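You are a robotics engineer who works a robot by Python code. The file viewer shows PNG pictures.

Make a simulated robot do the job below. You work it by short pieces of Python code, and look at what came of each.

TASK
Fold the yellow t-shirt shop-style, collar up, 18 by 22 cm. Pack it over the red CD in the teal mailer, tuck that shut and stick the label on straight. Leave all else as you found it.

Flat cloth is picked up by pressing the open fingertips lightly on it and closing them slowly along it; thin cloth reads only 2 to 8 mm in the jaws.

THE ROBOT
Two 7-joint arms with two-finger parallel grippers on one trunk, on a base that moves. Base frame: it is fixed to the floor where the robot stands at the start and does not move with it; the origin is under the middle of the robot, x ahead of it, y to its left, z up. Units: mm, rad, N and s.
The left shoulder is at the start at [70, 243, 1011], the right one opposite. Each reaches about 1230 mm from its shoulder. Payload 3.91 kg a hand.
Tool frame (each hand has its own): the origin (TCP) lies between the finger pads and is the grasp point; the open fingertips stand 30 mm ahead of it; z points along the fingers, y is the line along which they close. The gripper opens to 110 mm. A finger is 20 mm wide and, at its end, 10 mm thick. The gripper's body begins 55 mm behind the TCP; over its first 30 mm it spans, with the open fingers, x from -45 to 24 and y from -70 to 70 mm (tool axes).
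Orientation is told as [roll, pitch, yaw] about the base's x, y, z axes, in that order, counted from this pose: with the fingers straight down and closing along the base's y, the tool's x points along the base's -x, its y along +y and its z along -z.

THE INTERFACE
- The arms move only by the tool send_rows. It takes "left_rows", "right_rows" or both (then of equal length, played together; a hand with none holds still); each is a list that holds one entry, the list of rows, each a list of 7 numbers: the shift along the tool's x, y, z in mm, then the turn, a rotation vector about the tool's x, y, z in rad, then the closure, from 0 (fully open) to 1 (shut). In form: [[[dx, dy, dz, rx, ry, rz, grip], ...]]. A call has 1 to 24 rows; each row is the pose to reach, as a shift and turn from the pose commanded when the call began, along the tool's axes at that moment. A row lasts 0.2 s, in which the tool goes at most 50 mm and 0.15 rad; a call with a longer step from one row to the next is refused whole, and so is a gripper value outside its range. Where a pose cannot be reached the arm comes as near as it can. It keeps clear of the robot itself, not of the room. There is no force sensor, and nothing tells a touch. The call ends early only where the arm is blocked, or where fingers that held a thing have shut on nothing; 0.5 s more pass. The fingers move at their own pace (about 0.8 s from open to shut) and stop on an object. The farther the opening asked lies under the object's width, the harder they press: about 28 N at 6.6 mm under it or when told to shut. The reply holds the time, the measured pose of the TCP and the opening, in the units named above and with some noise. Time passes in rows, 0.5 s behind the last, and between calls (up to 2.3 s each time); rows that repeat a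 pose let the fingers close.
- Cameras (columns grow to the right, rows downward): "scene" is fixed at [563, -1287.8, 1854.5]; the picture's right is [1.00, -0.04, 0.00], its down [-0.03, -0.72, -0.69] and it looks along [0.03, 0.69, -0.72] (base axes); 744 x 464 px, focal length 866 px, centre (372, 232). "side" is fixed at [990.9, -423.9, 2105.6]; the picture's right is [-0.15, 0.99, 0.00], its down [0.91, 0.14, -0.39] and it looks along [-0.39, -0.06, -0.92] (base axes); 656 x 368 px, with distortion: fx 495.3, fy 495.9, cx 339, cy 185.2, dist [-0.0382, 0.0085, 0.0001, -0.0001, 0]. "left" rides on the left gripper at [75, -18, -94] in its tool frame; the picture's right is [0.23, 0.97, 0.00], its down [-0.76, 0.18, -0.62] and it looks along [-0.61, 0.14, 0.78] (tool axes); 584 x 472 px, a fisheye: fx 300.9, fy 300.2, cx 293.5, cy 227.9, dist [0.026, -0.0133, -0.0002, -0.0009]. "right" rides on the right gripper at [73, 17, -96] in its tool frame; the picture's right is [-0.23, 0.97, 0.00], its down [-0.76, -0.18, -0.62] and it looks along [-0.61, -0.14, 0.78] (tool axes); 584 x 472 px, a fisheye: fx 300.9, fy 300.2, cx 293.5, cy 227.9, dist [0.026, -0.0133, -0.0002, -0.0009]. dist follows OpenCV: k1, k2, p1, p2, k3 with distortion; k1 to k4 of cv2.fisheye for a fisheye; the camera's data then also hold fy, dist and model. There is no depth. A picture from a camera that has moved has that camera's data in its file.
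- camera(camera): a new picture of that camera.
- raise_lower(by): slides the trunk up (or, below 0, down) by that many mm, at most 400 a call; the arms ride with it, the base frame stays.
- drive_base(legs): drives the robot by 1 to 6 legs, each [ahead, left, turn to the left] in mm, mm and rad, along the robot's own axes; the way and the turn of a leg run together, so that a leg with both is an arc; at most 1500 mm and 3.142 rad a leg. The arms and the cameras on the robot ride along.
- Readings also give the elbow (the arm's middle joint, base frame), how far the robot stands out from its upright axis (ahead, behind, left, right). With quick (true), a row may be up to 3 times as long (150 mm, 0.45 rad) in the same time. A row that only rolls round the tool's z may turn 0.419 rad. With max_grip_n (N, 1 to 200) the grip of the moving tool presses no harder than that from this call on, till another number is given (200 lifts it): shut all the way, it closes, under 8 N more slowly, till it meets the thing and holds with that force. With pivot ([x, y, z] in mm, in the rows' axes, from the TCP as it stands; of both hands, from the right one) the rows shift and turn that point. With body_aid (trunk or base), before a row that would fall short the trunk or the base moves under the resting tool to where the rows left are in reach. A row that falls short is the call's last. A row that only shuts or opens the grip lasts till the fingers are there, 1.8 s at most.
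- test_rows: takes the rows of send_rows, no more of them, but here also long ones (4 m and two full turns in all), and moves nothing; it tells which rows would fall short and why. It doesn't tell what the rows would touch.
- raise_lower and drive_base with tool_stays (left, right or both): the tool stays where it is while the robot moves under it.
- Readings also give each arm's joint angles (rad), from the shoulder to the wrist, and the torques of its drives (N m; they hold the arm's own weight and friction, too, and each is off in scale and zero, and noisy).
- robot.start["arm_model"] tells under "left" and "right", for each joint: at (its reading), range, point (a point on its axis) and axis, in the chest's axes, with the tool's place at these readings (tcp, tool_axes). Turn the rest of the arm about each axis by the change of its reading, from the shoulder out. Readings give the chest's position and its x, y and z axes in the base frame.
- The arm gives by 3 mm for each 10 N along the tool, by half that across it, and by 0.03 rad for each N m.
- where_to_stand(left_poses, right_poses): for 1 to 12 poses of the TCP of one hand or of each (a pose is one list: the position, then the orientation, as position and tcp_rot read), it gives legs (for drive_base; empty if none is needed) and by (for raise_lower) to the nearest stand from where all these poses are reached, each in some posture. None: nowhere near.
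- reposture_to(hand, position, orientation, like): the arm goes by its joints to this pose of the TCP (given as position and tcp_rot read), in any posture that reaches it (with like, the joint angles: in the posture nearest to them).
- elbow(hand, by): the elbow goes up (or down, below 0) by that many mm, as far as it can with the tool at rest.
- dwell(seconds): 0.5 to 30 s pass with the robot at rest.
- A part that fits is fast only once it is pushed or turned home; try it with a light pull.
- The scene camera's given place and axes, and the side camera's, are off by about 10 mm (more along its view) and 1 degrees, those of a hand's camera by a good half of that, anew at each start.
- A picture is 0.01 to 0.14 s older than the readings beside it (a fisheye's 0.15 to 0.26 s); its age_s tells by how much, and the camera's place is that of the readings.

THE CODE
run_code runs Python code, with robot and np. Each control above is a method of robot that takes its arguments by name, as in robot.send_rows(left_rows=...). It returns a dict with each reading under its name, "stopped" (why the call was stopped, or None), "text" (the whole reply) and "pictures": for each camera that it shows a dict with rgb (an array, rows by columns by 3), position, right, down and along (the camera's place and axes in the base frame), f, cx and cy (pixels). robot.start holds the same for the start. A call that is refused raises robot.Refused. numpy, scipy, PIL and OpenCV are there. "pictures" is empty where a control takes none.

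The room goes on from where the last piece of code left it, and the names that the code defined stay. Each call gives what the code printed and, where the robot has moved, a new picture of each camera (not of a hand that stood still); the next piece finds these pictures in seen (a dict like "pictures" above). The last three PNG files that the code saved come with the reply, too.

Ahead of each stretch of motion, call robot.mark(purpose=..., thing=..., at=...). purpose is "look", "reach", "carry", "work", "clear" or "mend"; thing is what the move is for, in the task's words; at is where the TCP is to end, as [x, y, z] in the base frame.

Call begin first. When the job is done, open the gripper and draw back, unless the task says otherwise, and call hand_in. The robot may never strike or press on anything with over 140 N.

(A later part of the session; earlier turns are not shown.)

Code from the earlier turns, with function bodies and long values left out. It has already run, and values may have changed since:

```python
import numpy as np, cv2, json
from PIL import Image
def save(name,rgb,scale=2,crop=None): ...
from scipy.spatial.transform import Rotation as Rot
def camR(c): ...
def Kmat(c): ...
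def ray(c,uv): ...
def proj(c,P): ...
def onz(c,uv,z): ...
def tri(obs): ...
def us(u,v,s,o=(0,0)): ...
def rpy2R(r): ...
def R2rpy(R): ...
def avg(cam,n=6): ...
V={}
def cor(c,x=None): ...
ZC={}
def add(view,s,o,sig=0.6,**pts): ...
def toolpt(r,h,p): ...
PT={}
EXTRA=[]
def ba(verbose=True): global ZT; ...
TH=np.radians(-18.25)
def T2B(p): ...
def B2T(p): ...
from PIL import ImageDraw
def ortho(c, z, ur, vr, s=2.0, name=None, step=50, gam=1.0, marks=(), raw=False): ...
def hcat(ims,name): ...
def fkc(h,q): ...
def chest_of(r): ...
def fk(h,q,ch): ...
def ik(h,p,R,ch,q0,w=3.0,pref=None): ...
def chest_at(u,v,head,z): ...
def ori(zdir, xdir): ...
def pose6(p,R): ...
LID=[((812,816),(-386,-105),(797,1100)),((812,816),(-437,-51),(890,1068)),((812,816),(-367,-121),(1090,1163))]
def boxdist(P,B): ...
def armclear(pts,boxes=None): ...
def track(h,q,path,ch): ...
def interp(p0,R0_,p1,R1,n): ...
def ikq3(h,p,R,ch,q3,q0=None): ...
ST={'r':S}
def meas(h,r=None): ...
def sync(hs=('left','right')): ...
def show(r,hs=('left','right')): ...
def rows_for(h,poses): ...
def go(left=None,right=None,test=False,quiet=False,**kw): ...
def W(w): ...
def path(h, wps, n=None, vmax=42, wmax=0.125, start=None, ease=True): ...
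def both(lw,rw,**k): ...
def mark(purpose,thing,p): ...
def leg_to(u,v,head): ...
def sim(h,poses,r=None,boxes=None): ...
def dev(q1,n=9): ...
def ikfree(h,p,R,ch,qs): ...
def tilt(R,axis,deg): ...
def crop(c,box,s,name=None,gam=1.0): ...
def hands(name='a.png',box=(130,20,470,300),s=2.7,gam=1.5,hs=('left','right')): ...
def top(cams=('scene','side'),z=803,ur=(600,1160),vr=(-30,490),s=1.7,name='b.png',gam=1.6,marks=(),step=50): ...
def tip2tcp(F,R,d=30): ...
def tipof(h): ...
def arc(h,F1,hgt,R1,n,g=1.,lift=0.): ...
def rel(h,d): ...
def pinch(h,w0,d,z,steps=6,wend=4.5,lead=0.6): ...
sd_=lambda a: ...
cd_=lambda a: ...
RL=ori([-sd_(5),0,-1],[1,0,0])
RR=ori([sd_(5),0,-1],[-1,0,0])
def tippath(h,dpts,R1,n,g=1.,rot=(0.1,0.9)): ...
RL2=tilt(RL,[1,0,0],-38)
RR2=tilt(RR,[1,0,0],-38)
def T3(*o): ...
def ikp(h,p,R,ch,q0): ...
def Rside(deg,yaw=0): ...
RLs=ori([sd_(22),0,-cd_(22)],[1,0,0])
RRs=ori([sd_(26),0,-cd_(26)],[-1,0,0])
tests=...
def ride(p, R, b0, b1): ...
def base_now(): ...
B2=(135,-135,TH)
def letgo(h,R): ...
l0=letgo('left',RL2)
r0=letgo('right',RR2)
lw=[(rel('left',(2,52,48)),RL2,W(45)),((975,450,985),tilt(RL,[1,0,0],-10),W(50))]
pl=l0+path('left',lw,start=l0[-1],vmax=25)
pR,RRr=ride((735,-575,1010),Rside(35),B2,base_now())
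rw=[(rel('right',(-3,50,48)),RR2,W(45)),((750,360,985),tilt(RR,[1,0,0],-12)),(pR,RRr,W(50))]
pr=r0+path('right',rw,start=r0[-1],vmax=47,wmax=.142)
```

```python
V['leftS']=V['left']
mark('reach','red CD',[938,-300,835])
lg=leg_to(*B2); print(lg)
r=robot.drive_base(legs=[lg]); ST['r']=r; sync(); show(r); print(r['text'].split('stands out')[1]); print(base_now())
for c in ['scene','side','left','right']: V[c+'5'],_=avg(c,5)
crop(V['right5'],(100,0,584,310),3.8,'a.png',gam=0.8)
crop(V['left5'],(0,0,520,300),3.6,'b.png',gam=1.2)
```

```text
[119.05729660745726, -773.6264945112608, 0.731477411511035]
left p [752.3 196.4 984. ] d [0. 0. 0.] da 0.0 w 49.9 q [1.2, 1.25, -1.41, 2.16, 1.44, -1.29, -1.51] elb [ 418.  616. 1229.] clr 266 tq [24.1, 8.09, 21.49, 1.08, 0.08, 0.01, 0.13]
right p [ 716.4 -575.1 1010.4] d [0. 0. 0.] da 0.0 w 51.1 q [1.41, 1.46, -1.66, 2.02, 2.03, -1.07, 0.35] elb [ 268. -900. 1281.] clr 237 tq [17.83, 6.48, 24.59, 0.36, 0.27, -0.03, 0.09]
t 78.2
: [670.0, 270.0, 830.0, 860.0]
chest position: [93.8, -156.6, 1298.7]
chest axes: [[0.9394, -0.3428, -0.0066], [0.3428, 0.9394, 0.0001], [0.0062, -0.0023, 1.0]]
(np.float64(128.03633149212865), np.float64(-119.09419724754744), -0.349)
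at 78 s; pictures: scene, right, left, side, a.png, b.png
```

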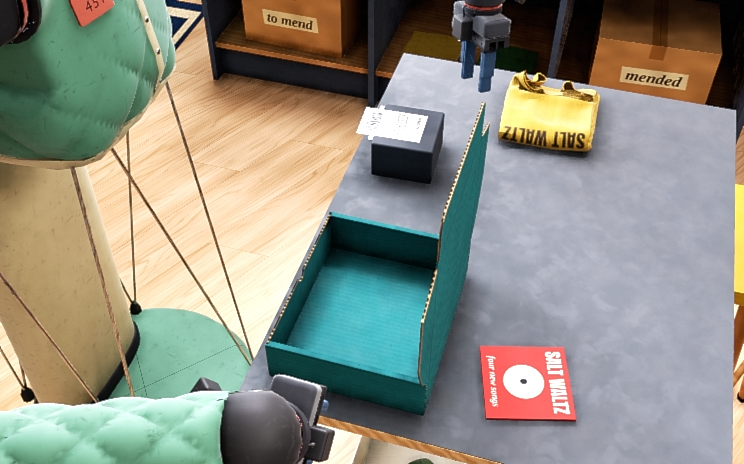

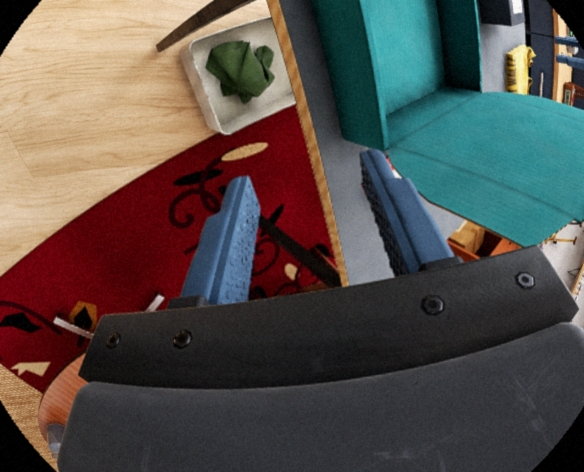

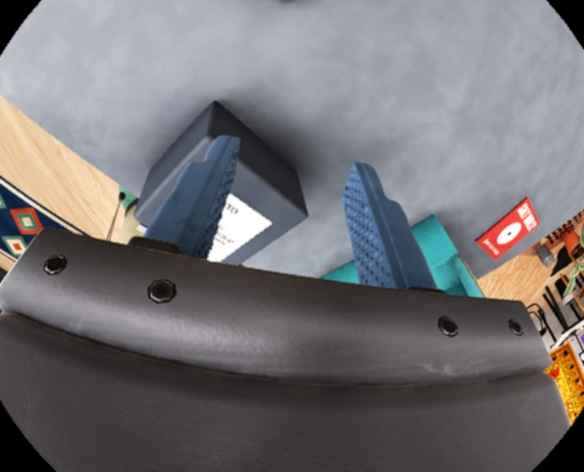

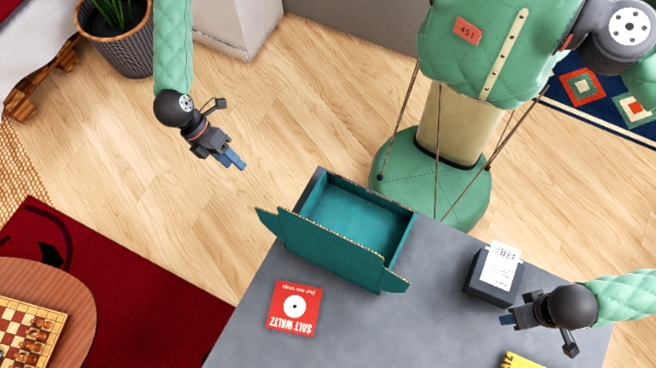

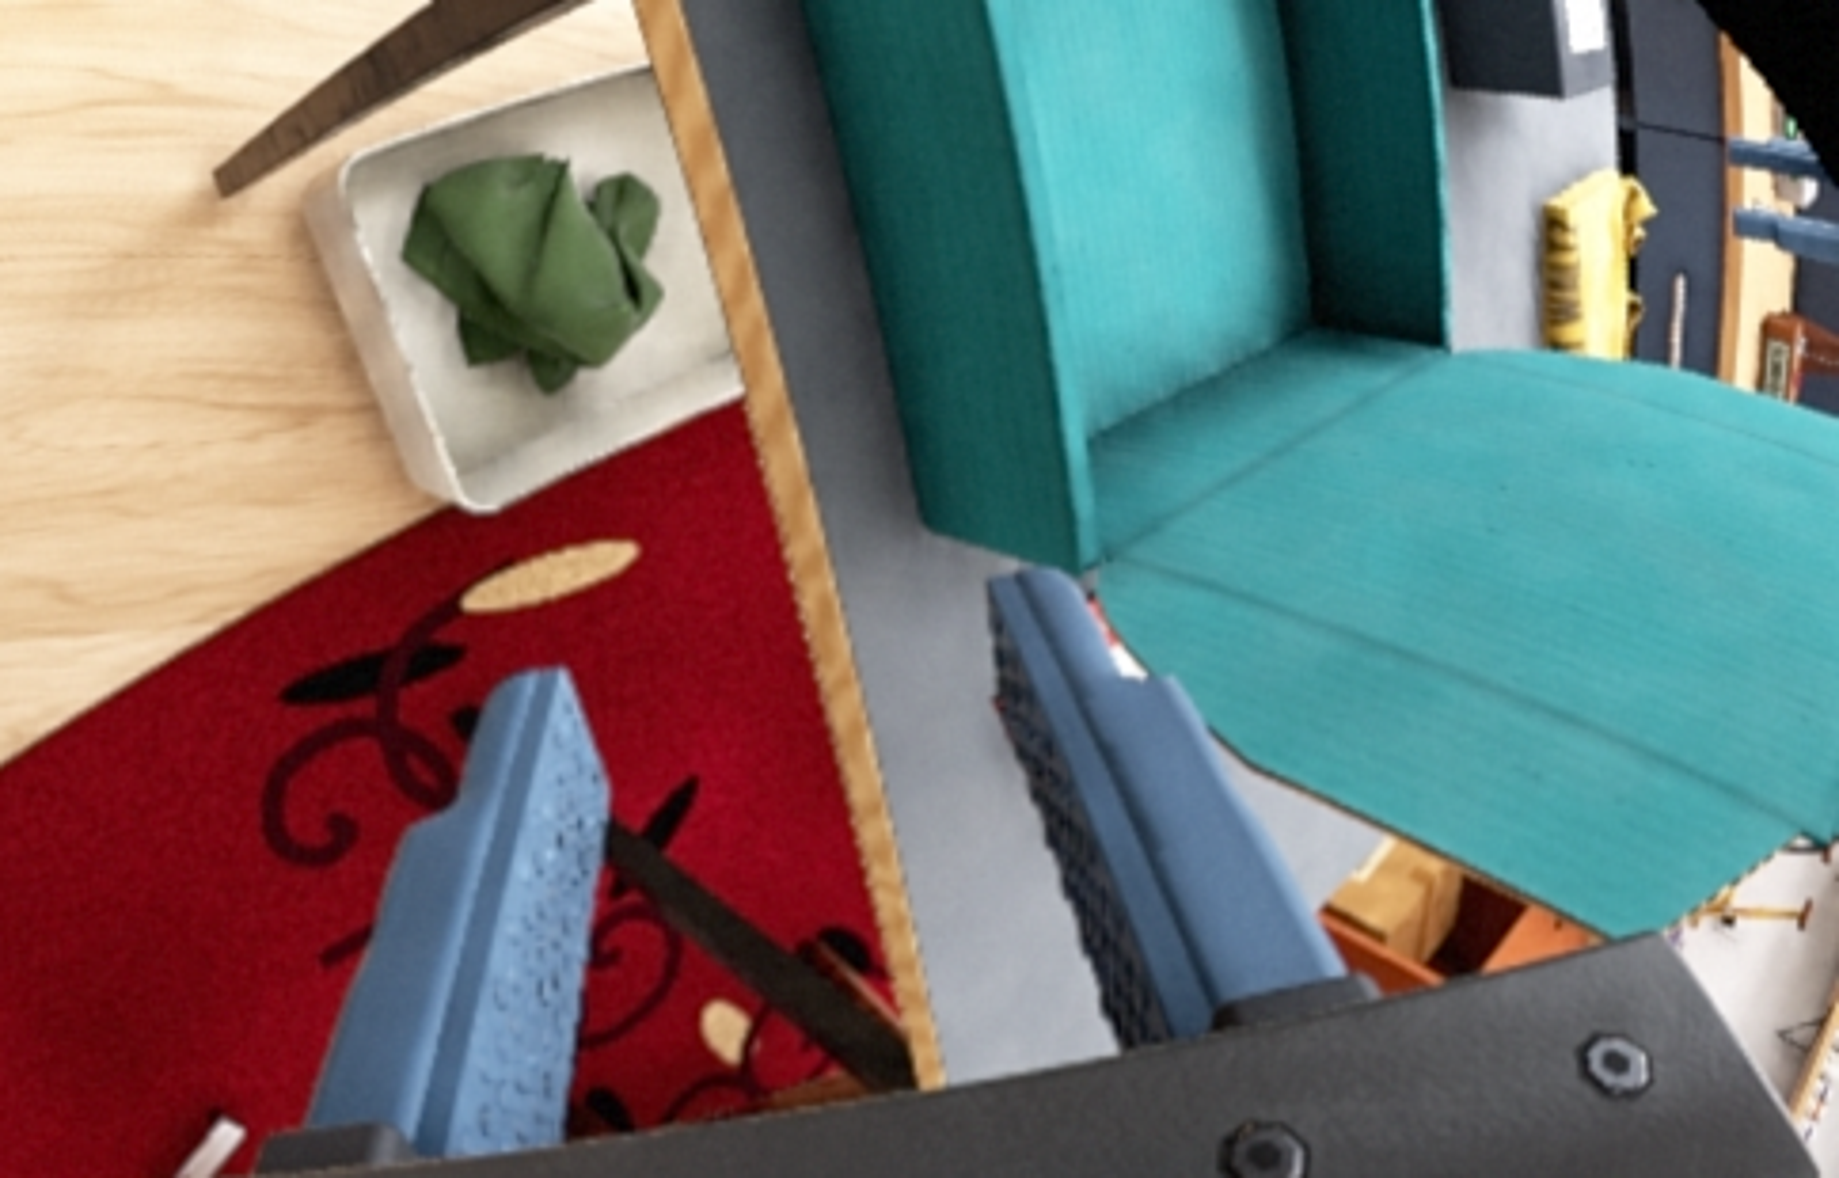

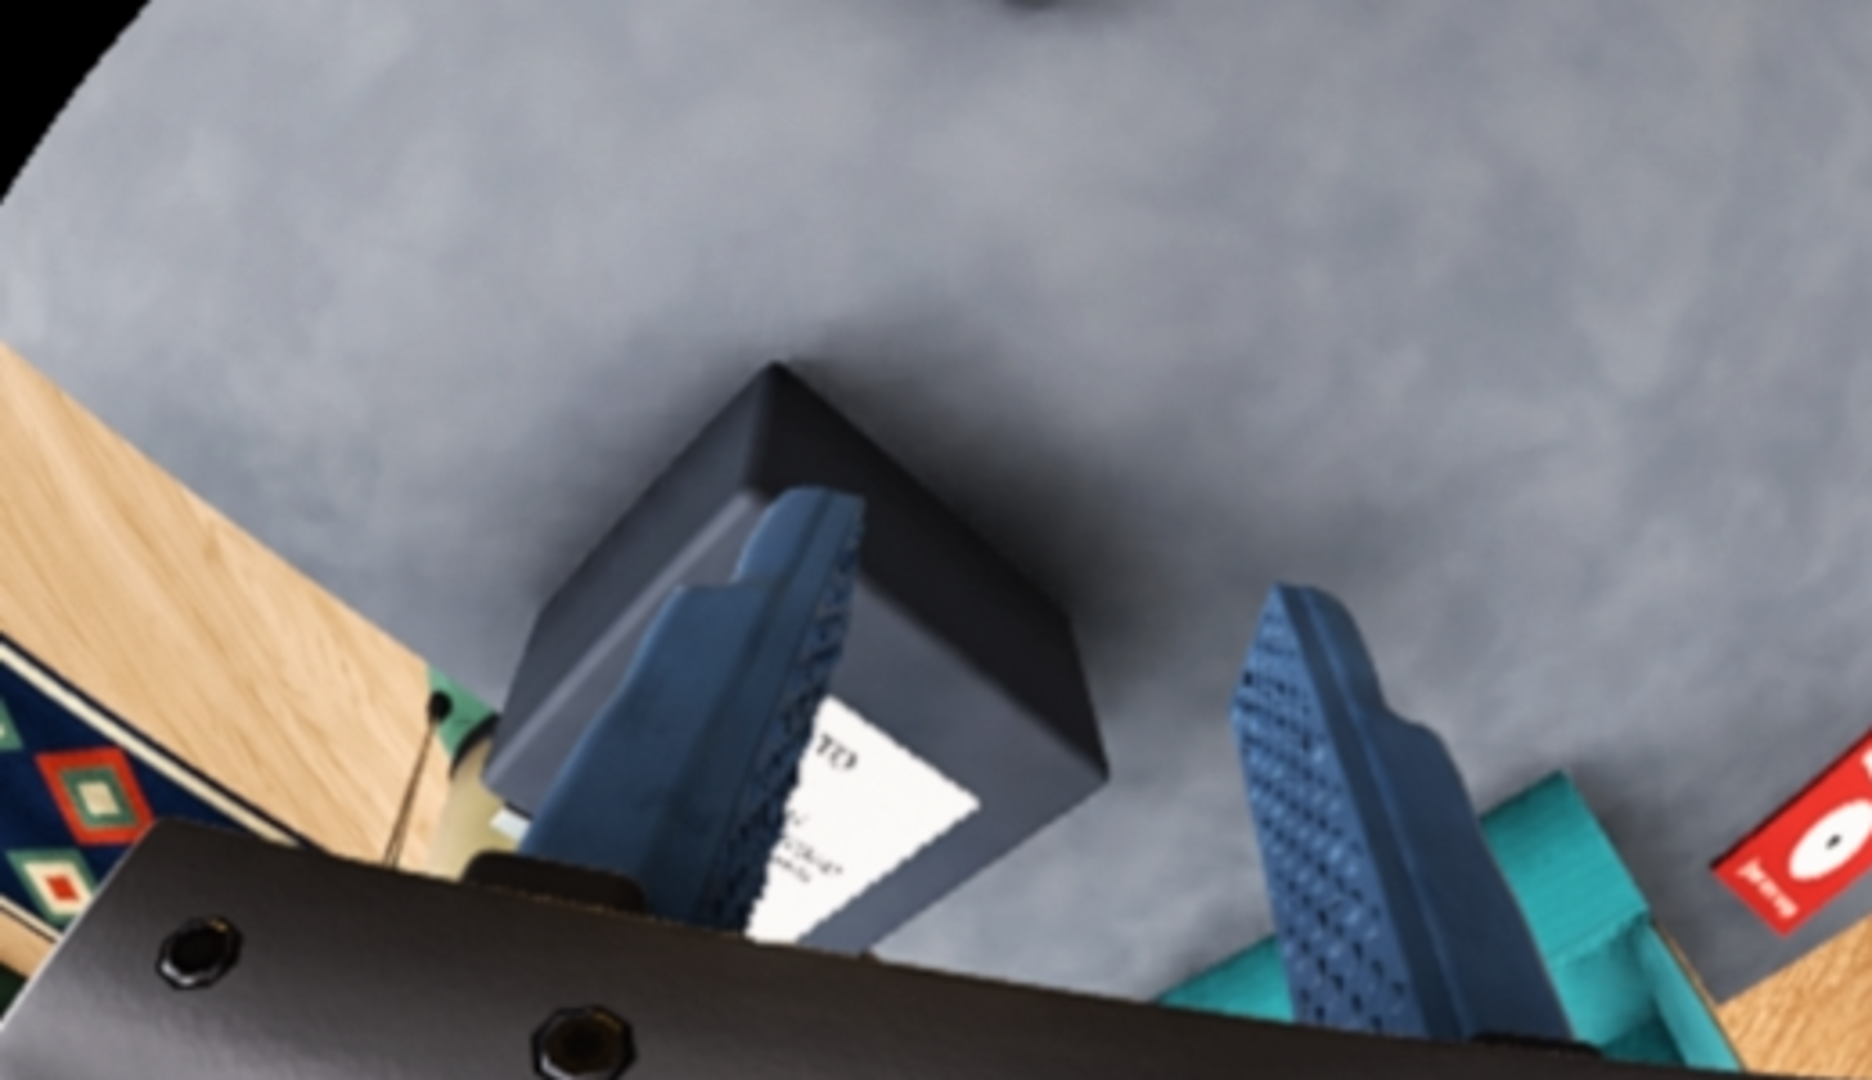

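```python
add('left5',3.6,(0,0),blkFLb=(777,360),blkFR=(1111,775),labFR=(981,803),boxBL=(1564,769),cdc=(1833,841),cd1=(1712,869),cd4=(1785,937))
add('right5',3.8,(100,0),boxBR=(924,526),boxHR=(1080,573),blkFR=(1565,97),labFR=(1571,53))
add('right5',3.8,(100,0),1.2,earR=(1636,944))
EXTRA.append(lambda P,z:(z-799.7)/0.4)
for k in ['cd1','cd2','cd3','cd4','cdc']: ZC[k]=(4,1.0)
ba(False)
for n in ['cd1','cd2','cd3','cd4','cdc','boxBL','boxBR','boxHR','boxNL','boxNR','boxNLb','boxNRb','earL','earR','tuckL','tuckR','tabNR','tabNL','labNR','labNL','labFR','labFL']: print(n,B2T(PT[n]))
def plane(c,o,a,b,ar,br,s,step=20,gam=1.):
    # picture right = a, up = b (table axes), on the plane through o
    c=cor(c); Wd=int((ar[1]-ar[0])*s);H=int((br[1]-br[0])*s)
    aa,bb=np.meshgrid(ar[0]+(np.arange(Wd)+.5)/s,br[1]-(np.arange(H)+.5)/s)
    P=T2B(np.array(o,float)+aa.reshape(-1,1)*np.array(a,float)+bb.reshape(-1,1)*np.array(b,float))
    q=proj(c,P).astype(np.float32).reshape(H,Wd,2)
    im=Image.fromarray(cv2.remap((255*(c['rgb']/255.)**gam).astype(np.uint8),q[...,0],q[...,1],cv2.INTER_CUBIC)); d=ImageDraw.Draw(im,'RGBA')
    for x in range(int(np.ceil(ar[0]/step)*step),int(ar[1]),step): X=(x-ar[0])*s; d.line([X,0,X,H],fill=(0,0,255,50)); d.text((X+2,2),str(x),fill=(255,0,0,255),font_size=13)
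    for y in range(int(np.ceil(br[0]/step)*step),int(br[1]),step): Y=(br[1]-y)*s; d.line([0,Y,Wd,Y],fill=(0,0,255,50)); d.text((2,Y),str(y),fill=(255,0,0,255),font_size=13)
    return im
hcat([plane(V['right5'],(810.5,0,0),(0,-1,0),(0,0,1),(30,460),(780,1180),2.2,gam=1.3),plane(V['side5'],(813.5,0,0),(0,-1,0),(0,0,1),(30,460),(780,1180),2.2,gam=0.7)],'a.png')
hcat([ortho(V['scene5'],872,(560,840),(-410,-80),2.8,step=20,gam=.7),ortho(V['side5'],872,(560,840),(-410,-80),2.8,step=20,gam=.7)],'b.png')
```

```text
ZT 799.7 +- 0.4
scene [-11.9   6.9  12. ] [0.71, 0.09, -0.27]
side [10.9 -7.3 -2.8] [-0.3, -0.33, 0.59]
left [ 1.7  9.8 12. ] [-0.16, -0.74, 0.49]
right [-4.7  2.6  3.6] [-0.27, -0.31, 0.5]
res side0 blkFR [ 0.4 -1.8]
res side0 boxNR [ 2. -0.]
res left0 lefta [ 4.6 -1.6]
res left0 leftb [4.4 0.3]
res left0 leftc [ 1.4 -2.8]
res right0 rightc [-4.4 -0.2]
res right0 rightd [-4.4  2.1]
res right0 righta [-3.2 -0.1]
res right0 rightb [-1.6  4.9]
res side0 boxBR [1.8 1.1]
res scene1 labNL [2.1 0.1]
res scene1 boxHR [-0.1 -1.4]
res side1 l1c [ 2. -2.]
res side1 l1a [ 2.4 -1.1]
res right3 hemN [ 1.6 -0.2]
res right4 r4a [ 2.2 -1.6]
res right4 r4b [2.  1.2]
res right4 r4c [-1.9 -0.8]
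res left5 blkFR [-1.3  0.4]
cd1 [ 863.5 -246.9  803.6]
cd2 [ 983.2 -213.2  803.2]
cd3 [1016.3 -333.6  803.7]
cd4 [ 896.5 -367.7  804.3]
cdc [ 936.1 -291.7  804.2]
boxBL [ 814.1 -109.   799.7]
boxBR [ 810.7 -383.8  800.1]
boxHR [ 811.4 -383.7  872.7]
boxNL [ 583.7 -108.   872.3]
boxNR [ 583.6 -383.7  874.2]
boxNLb [ 582.8 -107.4  799.5]
boxNRb [ 581.5 -381.7  799.7]
earL [ 812.3  -53.1 1066.2]
earR [ 809.  -434.6 1068.2]
tuckL [ 810.5 -124.1 1153.5]
tuckR [ 809.7 -360.1 1161.9]
tabNR [ 548.3 -424.3  799.4]
tabNL [555.4 472.3 799.7]
labNR [564.   99.1 872.7]
labNL [563.1 174.3 874.8]
labFR [680.1 103.5 874.9]
labFL [676.1 179.8 875.9]
at 78 s; pictures: a.png, b.png
```

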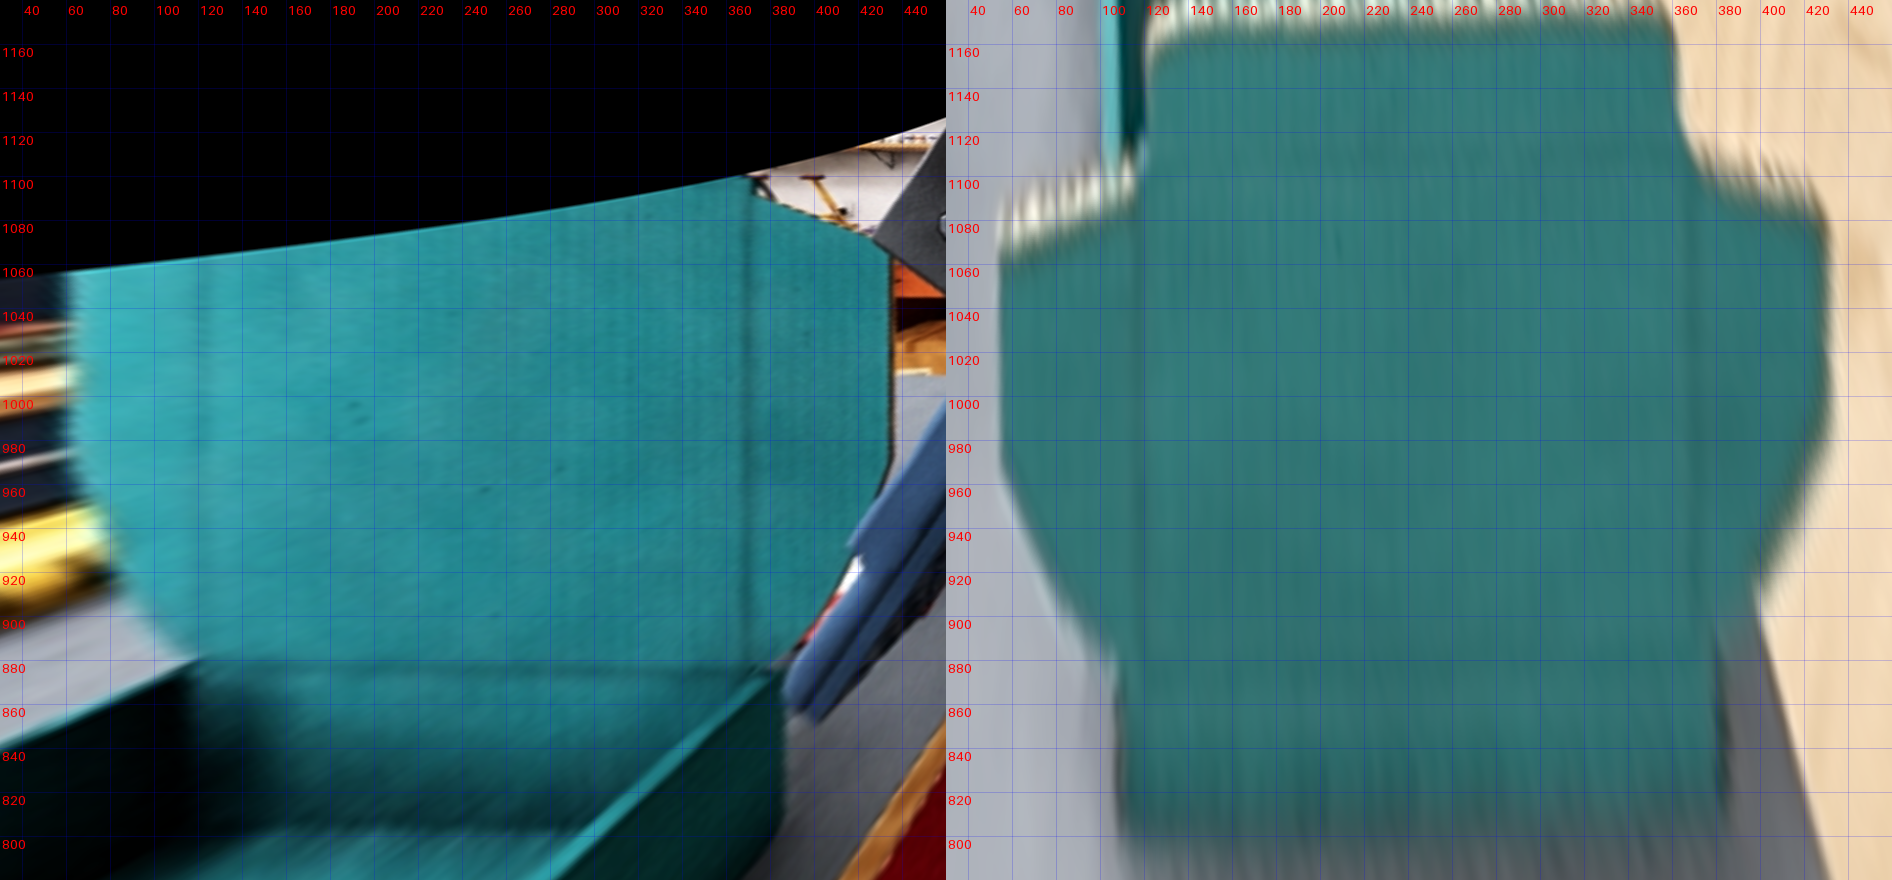

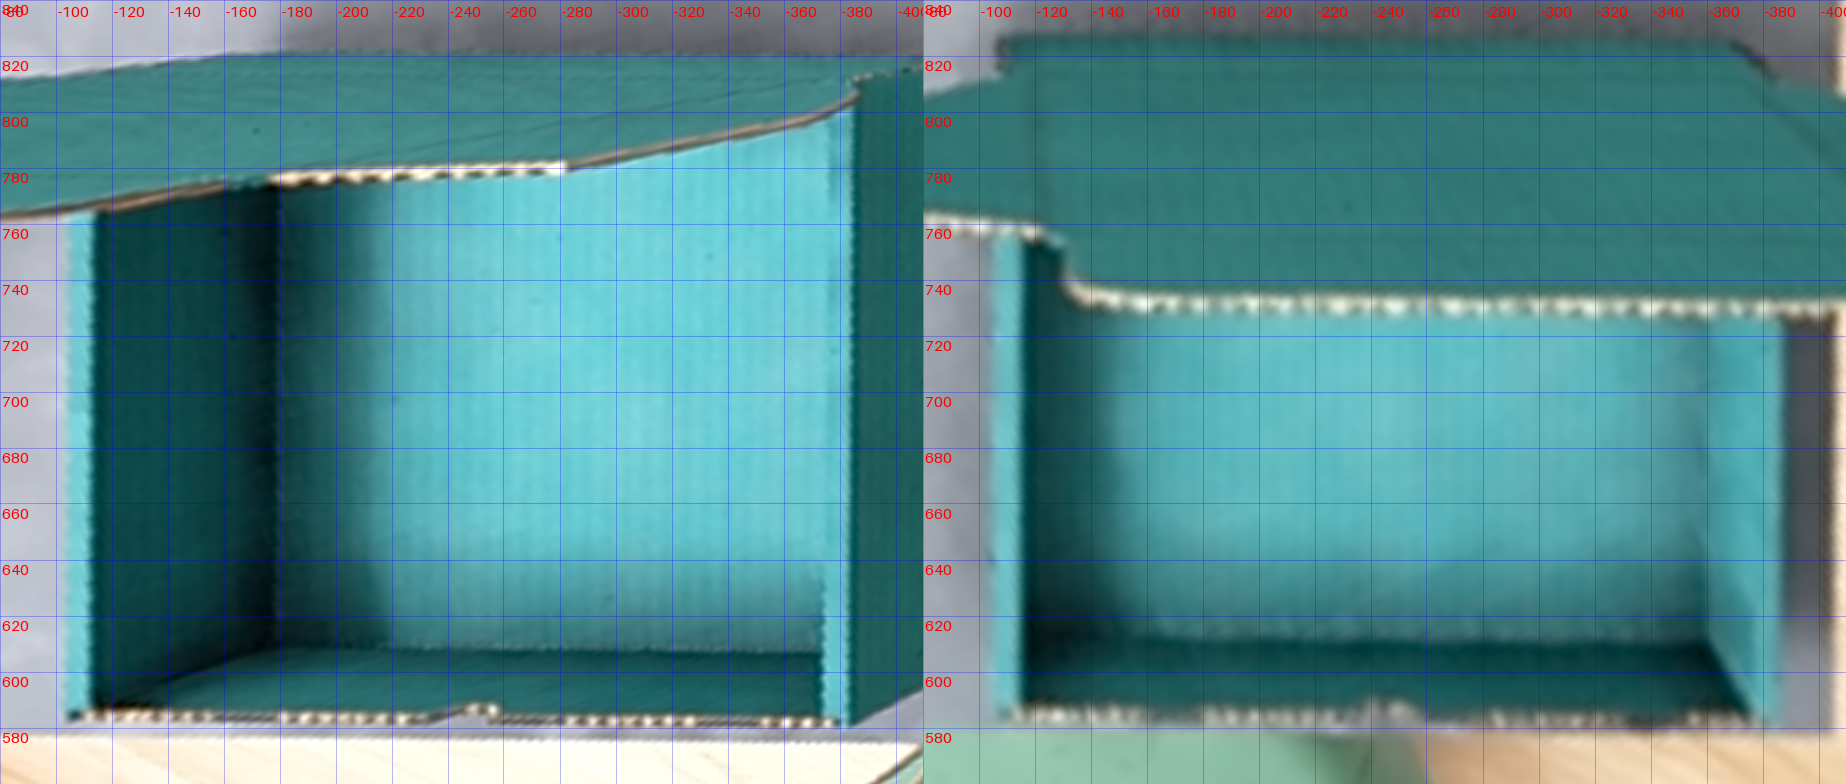

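```python
Rs=Rside(55,16); Rp_=Rside(90,16)
def lowcorner(R,w):
    y=B2T(R[:,1]); y=y if y[2]<0 else -y
    return 30*B2T(R[:,2])+(w/2+10)*y
c0=np.array([936,-291,804.]); p0=c0-lowcorner(Rs,40); print(p0)
nrm=B2T(Rp_[:,2]); print(nrm.round(3).tolist())
ap=path('right',[((900,-560,950),Rside(50,12),W(42)),((945,-400,895),Rs,W(40)),(p0+[0,0,18],Rs,W(40))])
sl_=path('right',[(p0+[0,0,-1],Rs),(p0+[0,-111,-1],Rs)],start=ap[-1],vmax=20)
pg=np.array([936,-402,802.5])-62*nrm
pn=path('right',[(p0+[3,-130,12],Rs),(pg-55*nrm+[0,0,8],Rp_,W(30)),(pg,Rp_,W(30))],start=sl_[-1])
q=sim('right',ap); sim('right',ap+sl_); sim('right',ap+sl_+pn)
al=ap+sl_+pn; print(len(al),go(right=al[1::2][:23]+[al[-1]],test=True))
```

```text
[ 938.  -298.1  845.8]
[-0.276, 0.961, -0.0]
sim right clr 45 err 0 [1.2, 0.71, -1.61, 1.35, 2.39, -1.09, -0.08] [ 584. -700. 1143.]
sim right clr 44 err 0 [1.17, 0.8, -1.59, 1.26, 2.43, -1.21, -0.22] [ 552. -734. 1143.]
sim right clr 44 err 0 [0.96, 0.61, -1.38, 0.75, 2.85, -1.72, -0.49] [ 565. -655. 1041.]
30 every row is in reach
at 78 s; pictures: scene, side
```

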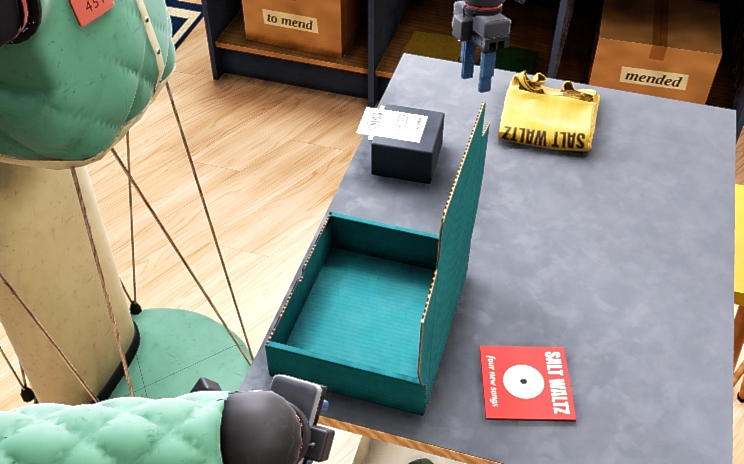

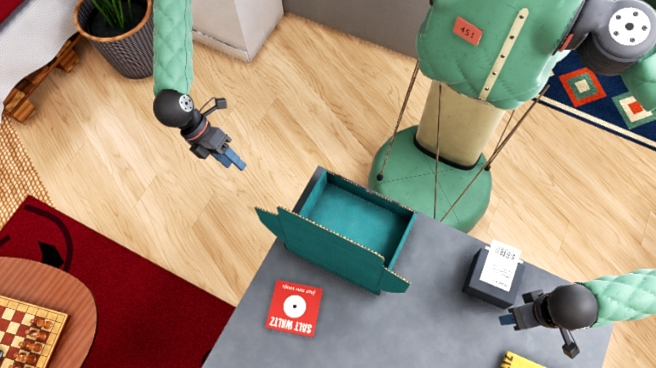

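```python
def grid(xs,ys,zs): return np.array([(x,y,z) for x in xs for y in ys for z in zs],float)
def handpts(h,p,R,g):
    w=110*(1-g); cy=17 if h=='right' else -18
    L=np.vstack([grid([-24,0,24],np.linspace(-68,68,7),[-55,-80,-110]),grid([-45],[-22,0,22],[-60,-100]),grid([65,100],[cy-18,cy+22],[-85,-125]),
        grid([-10,10],[-w/2-10,-w/2,w/2,w/2+10],[30,10,0]),grid([-10,10],[-w/2-14,w/2+14],[-5,-25,-50]),
        np.array([(47*np.cos(a),47*np.sin(a),z) for a in np.linspace(0,2*np.pi,10) for z in (-125,-160,-195)])])
    return np.array(p,float)+B2T(L@R.T)
TABLE=[((550,1230),(-424,472),(770,799.7))]
def handclear(h,poses,boxes): return [int(min(boxdist(handpts(h,*P),B).min() for B in boxes)) for P in poses]
print(handclear('right',ap,LID))
dn=path('right',[(p0+[0,0,-1.5],Rs)],start=ap[-1],vmax=9)
assert min(handclear('right',ap,LID))>15
mark('reach','red CD',p0)
r=go(right=ap+dn)
hands(hs=('right',),box=(100,0,584,310),s=3)
```

```text
[109, 92, 90, 93, 100, 106, 102, 97, 100, 70, 49, 44, 41, 38]
right p [ 938.3 -296.6  847.1] d [0.2 1.5 2.8] da 0.5 w 39.8 q [1.19, 0.72, -1.61, 1.36, 2.4, -1.07, -0.1] elb [ 582. -704. 1138.] clr 41 tq [33.09, 8.46, 18.95, -1.46, -1.03, -0.11, 0.04]
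t 82.5
at 83 s; pictures: scene, right, side, a.png
```

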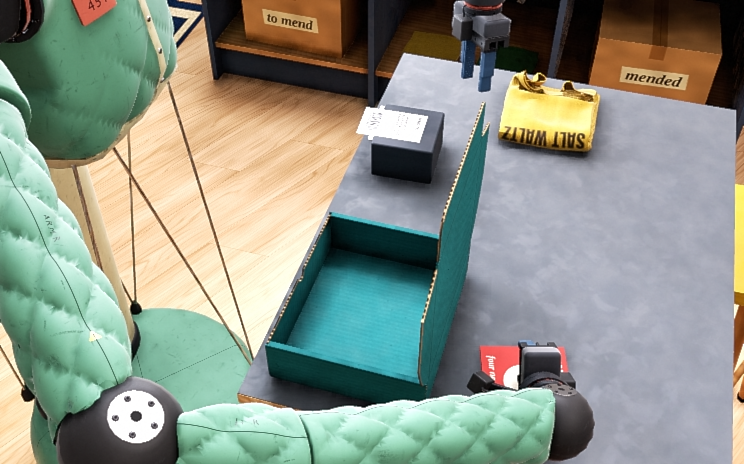

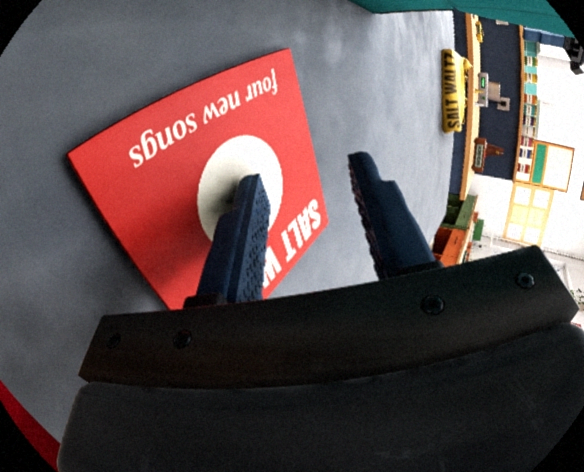

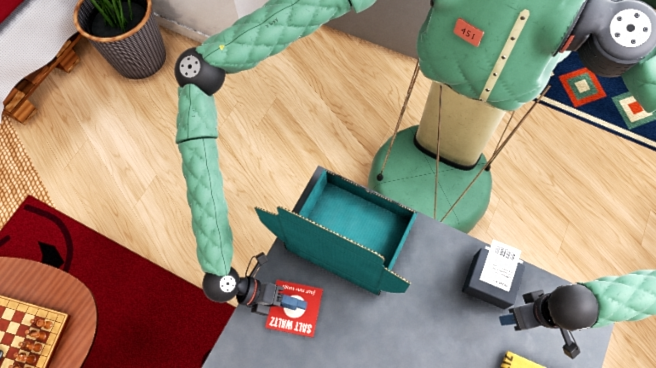

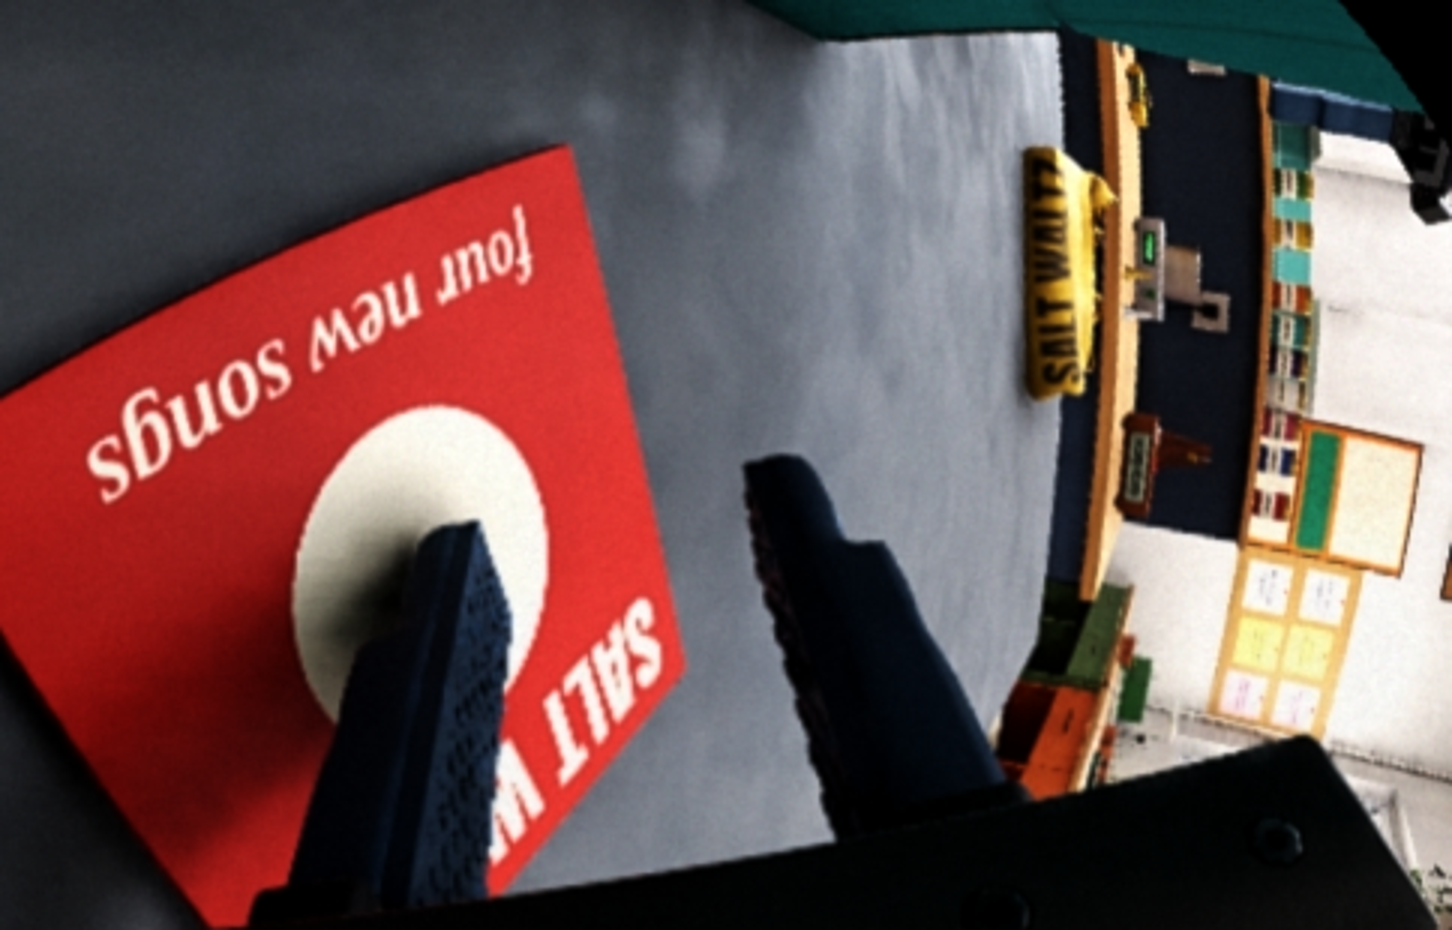

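```python
V['rightC0']=V['right']
pe=p0+[0,-110,-0.7]
mark('work','red CD',pe)
r=go(right=path('right',[(pe,Rs)],vmax=18))
V['right'],_=avg('right',3); V['side'],_=avg('side',3); V['scene'],_=avg('scene',3)
hcat([ortho(V[c],804,(840,1040),(-510,-310),3,step=20) for c in ('right','side','scene')],'a.png')
```

```text
right p [ 938.  -406.4  847.3] d [0.  1.7 2.2] da 0.5 w 40.0 q [1.18, 0.82, -1.59, 1.3, 2.43, -1.2, -0.21] elb [ 547. -743. 1146.] clr 120 tq [32.42, 10.37, 19.24, -0.71, -0.87, -0.4, 0.18]
t 84.5
at 84 s; pictures: scene, right, side, a.png
```

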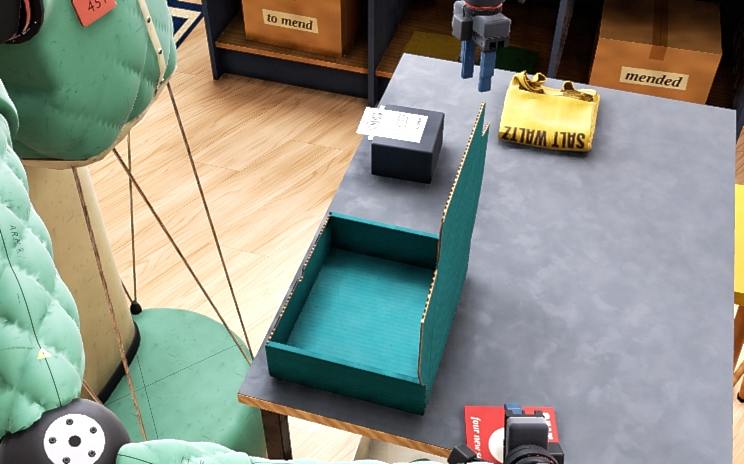

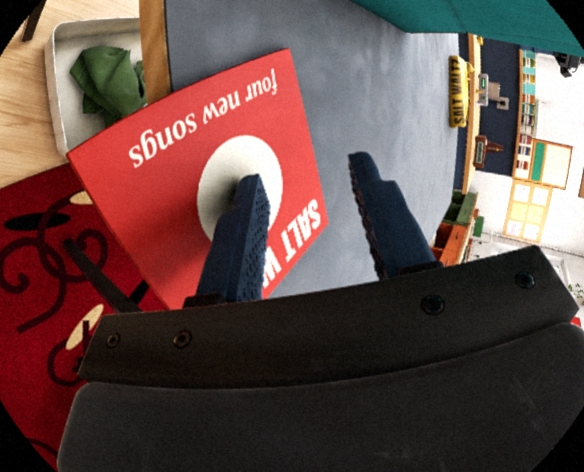

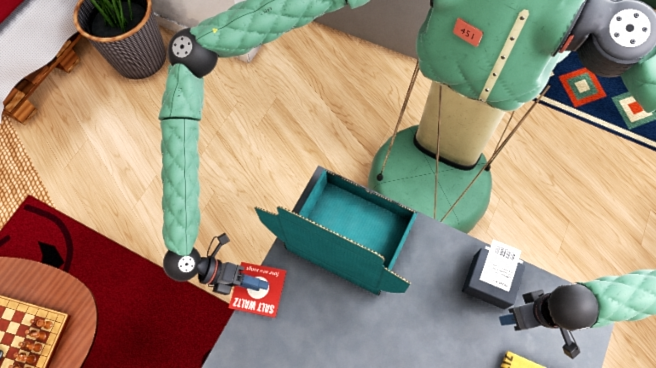

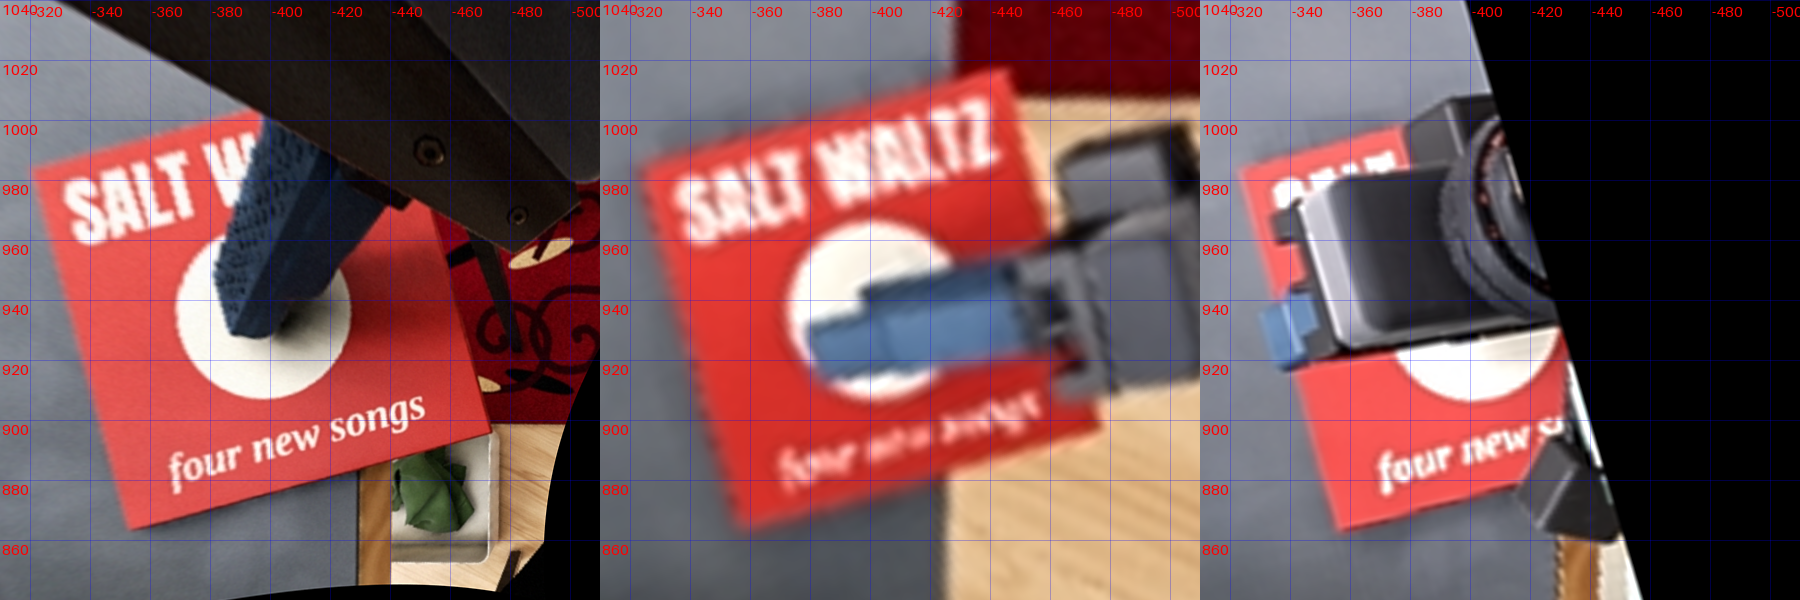

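```python
pg=np.array([943.4,-462,803.]); Rp_=Rside(90,15.3); nrm=B2T(Rp_[:,2])
wp=[(pe+[2,-8,10],Rs),(pg-40*nrm+[0,0,45],Rside(72,16),W(36)),(pg-52*nrm+[0,0,8],Rside(87,15.3),W(34)),(pg-36*nrm,Rp_,W(32)),(pg,Rp_,W(30))]
pn=path('right',wp,vmax=24,wmax=.11)
for p,R,g in pn: print((p+lowcorner(R,110*(1-g))).round(),end=' ')
sim('right',pn); print(go(right=pn,test=True))
mark('reach','red CD',pg)
r=go(right=pn)
hands(hs=('right',),box=(100,0,584,310),s=3,gam=0.9)
```

```text
[ 938. -409.  813.] [ 941. -428.  814.] [ 944. -453.  814.] [ 947. -474.  813.] [ 949. -483.  811.] [ 950. -485.  798.] [ 950. -485.  784.] [ 944. -466.  777.] [ 938. -444.  778.] [ 935. -433.  778.] sim right clr 129 err 0 [0.95, 0.65, -1.39, 0.82, 2.86, -1.68, -0.49] [ 555. -671. 1043.]
every row is in reach
right p [ 942.9 -462.5  802.6] d [-0.5 -0.5 -0.4] da 0.3 w 30.4 q [0.8, 0.63, -1.01, 0.87, 2.58, -1.71, -0.36] elb [ 522. -668.  996.] clr 162 tq [35.52, 14.74, 17.02, 4.65, 0.64, -0.87, 0.05]
t 87.6
at 88 s; pictures: scene, right, side, a.png
```

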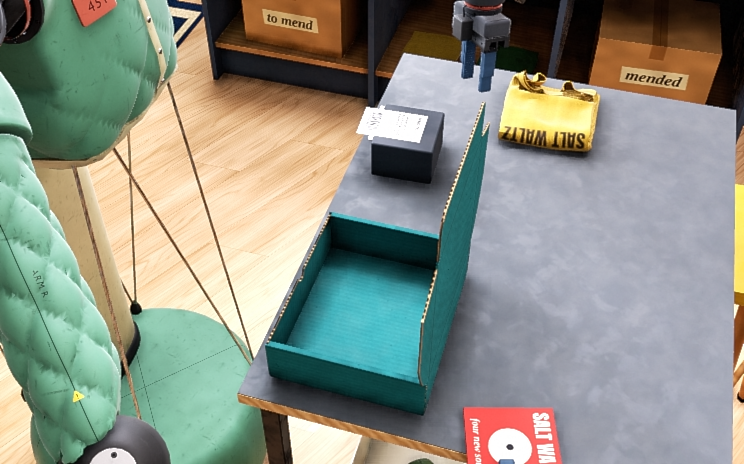

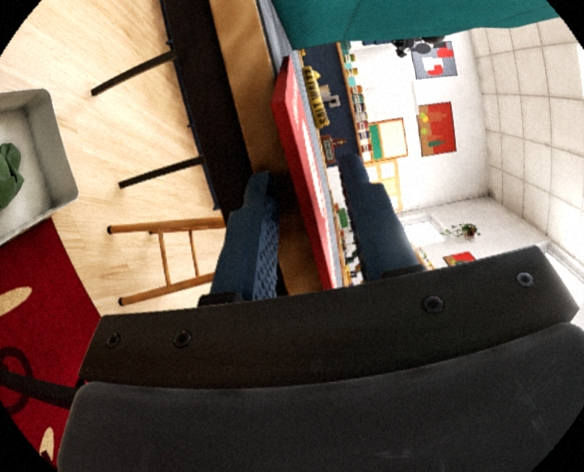

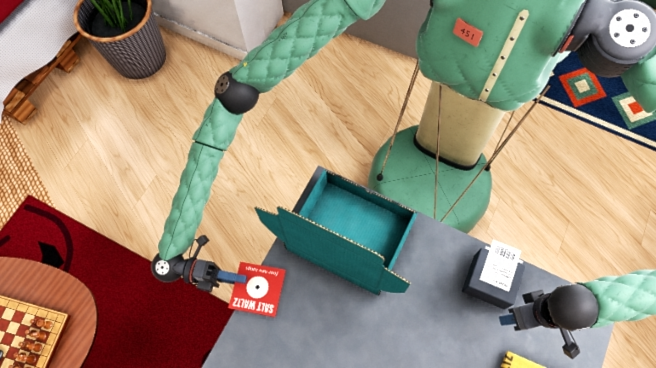

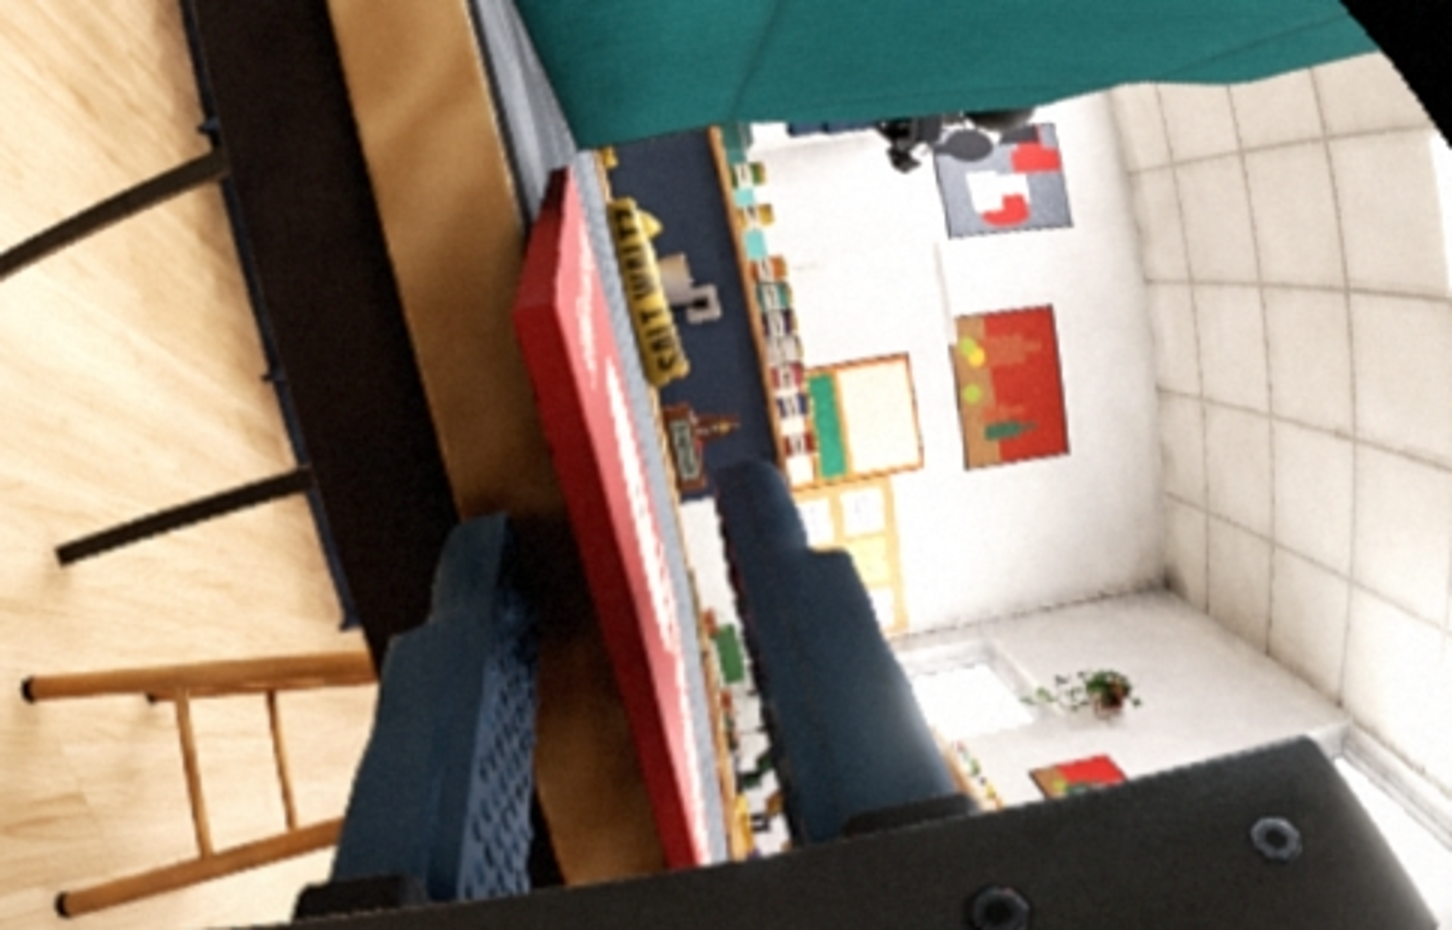

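```python
WALLS=[((582,812),(-384,-374),(799,873)),((582,812),(-116,-106),(799,873)),((582,587),(-384,-106),(799,873)),((808,813),(-384,-106),(799,875))]
LID=[((808,814),(-372,-117),(799,1102)),((808,814),(-436,-52),(950,1075)),((808,814),(-415,-73),(880,1092)),((808,814),(-367,-121),(1090,1163))]
def cdpts(p,R): return np.array(p,float)+B2T(grid(np.linspace(-72,52,5),[0],np.linspace(0,124,5))@R.T)
mark('carry','red CD',[688,-260,893])
r=go(right=[(pg,Rp_,1.)],max_grip_n=15)
R45=Rside(45,0); far=np.array([688,-172,805.]); pp=far-124*B2T(R45[:,2]); print(pp)
wp=[(pg+[0,-6,18],Rp_),((915,-555,880),Rside(68,10)),((820,-580,945),Rside(45,2)),((715,-530,995),R45),((688,-380,1005),R45),(pp+[0,-10,60],R45),(pp+[0,0,8],R45)]
pc=path('right',wp,vmax=40)
print(len(pc),handclear('right',pc,LID+WALLS)); print([int(min(boxdist(cdpts(p,R),B).min() for B in LID+WALLS)) for p,R,g in pc]); sim('right',pc); print(go(right=pc[:24],test=True))
```

```text
right p [ 943.3 -463.1  802.9] d [-0.1 -1.1 -0.1] da 0.0 w 4.6 q [0.8, 0.63, -1.0, 0.87, 2.58, -1.71, -0.36] elb [ 522. -668.  996.] clr 173 tq [34.61, 14.39, 15.61, 3.35, 0.37, -0.85, 0.18]
t 89.7
[ 688.  -259.7  892.7]
20 [124, 123, 131, 139, 135, 125, 118, 115, 107, 106, 105, 97, 84, 73, 75, 75, 75, 74, 46, 33]
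[46, 46, 54, 65, 65, 69, 75, 78, 65, 47, 34, 31, 40, 46, 48, 48, 48, 48, 48, 48]
sim right clr 70 err 0 [0.81, 1.02, -1.26, 2.15, 1.56, -0.83, 0.85] [ 416. -810. 1095.]
every row is in reach
at 90 s; pictures: scene, right, side
```

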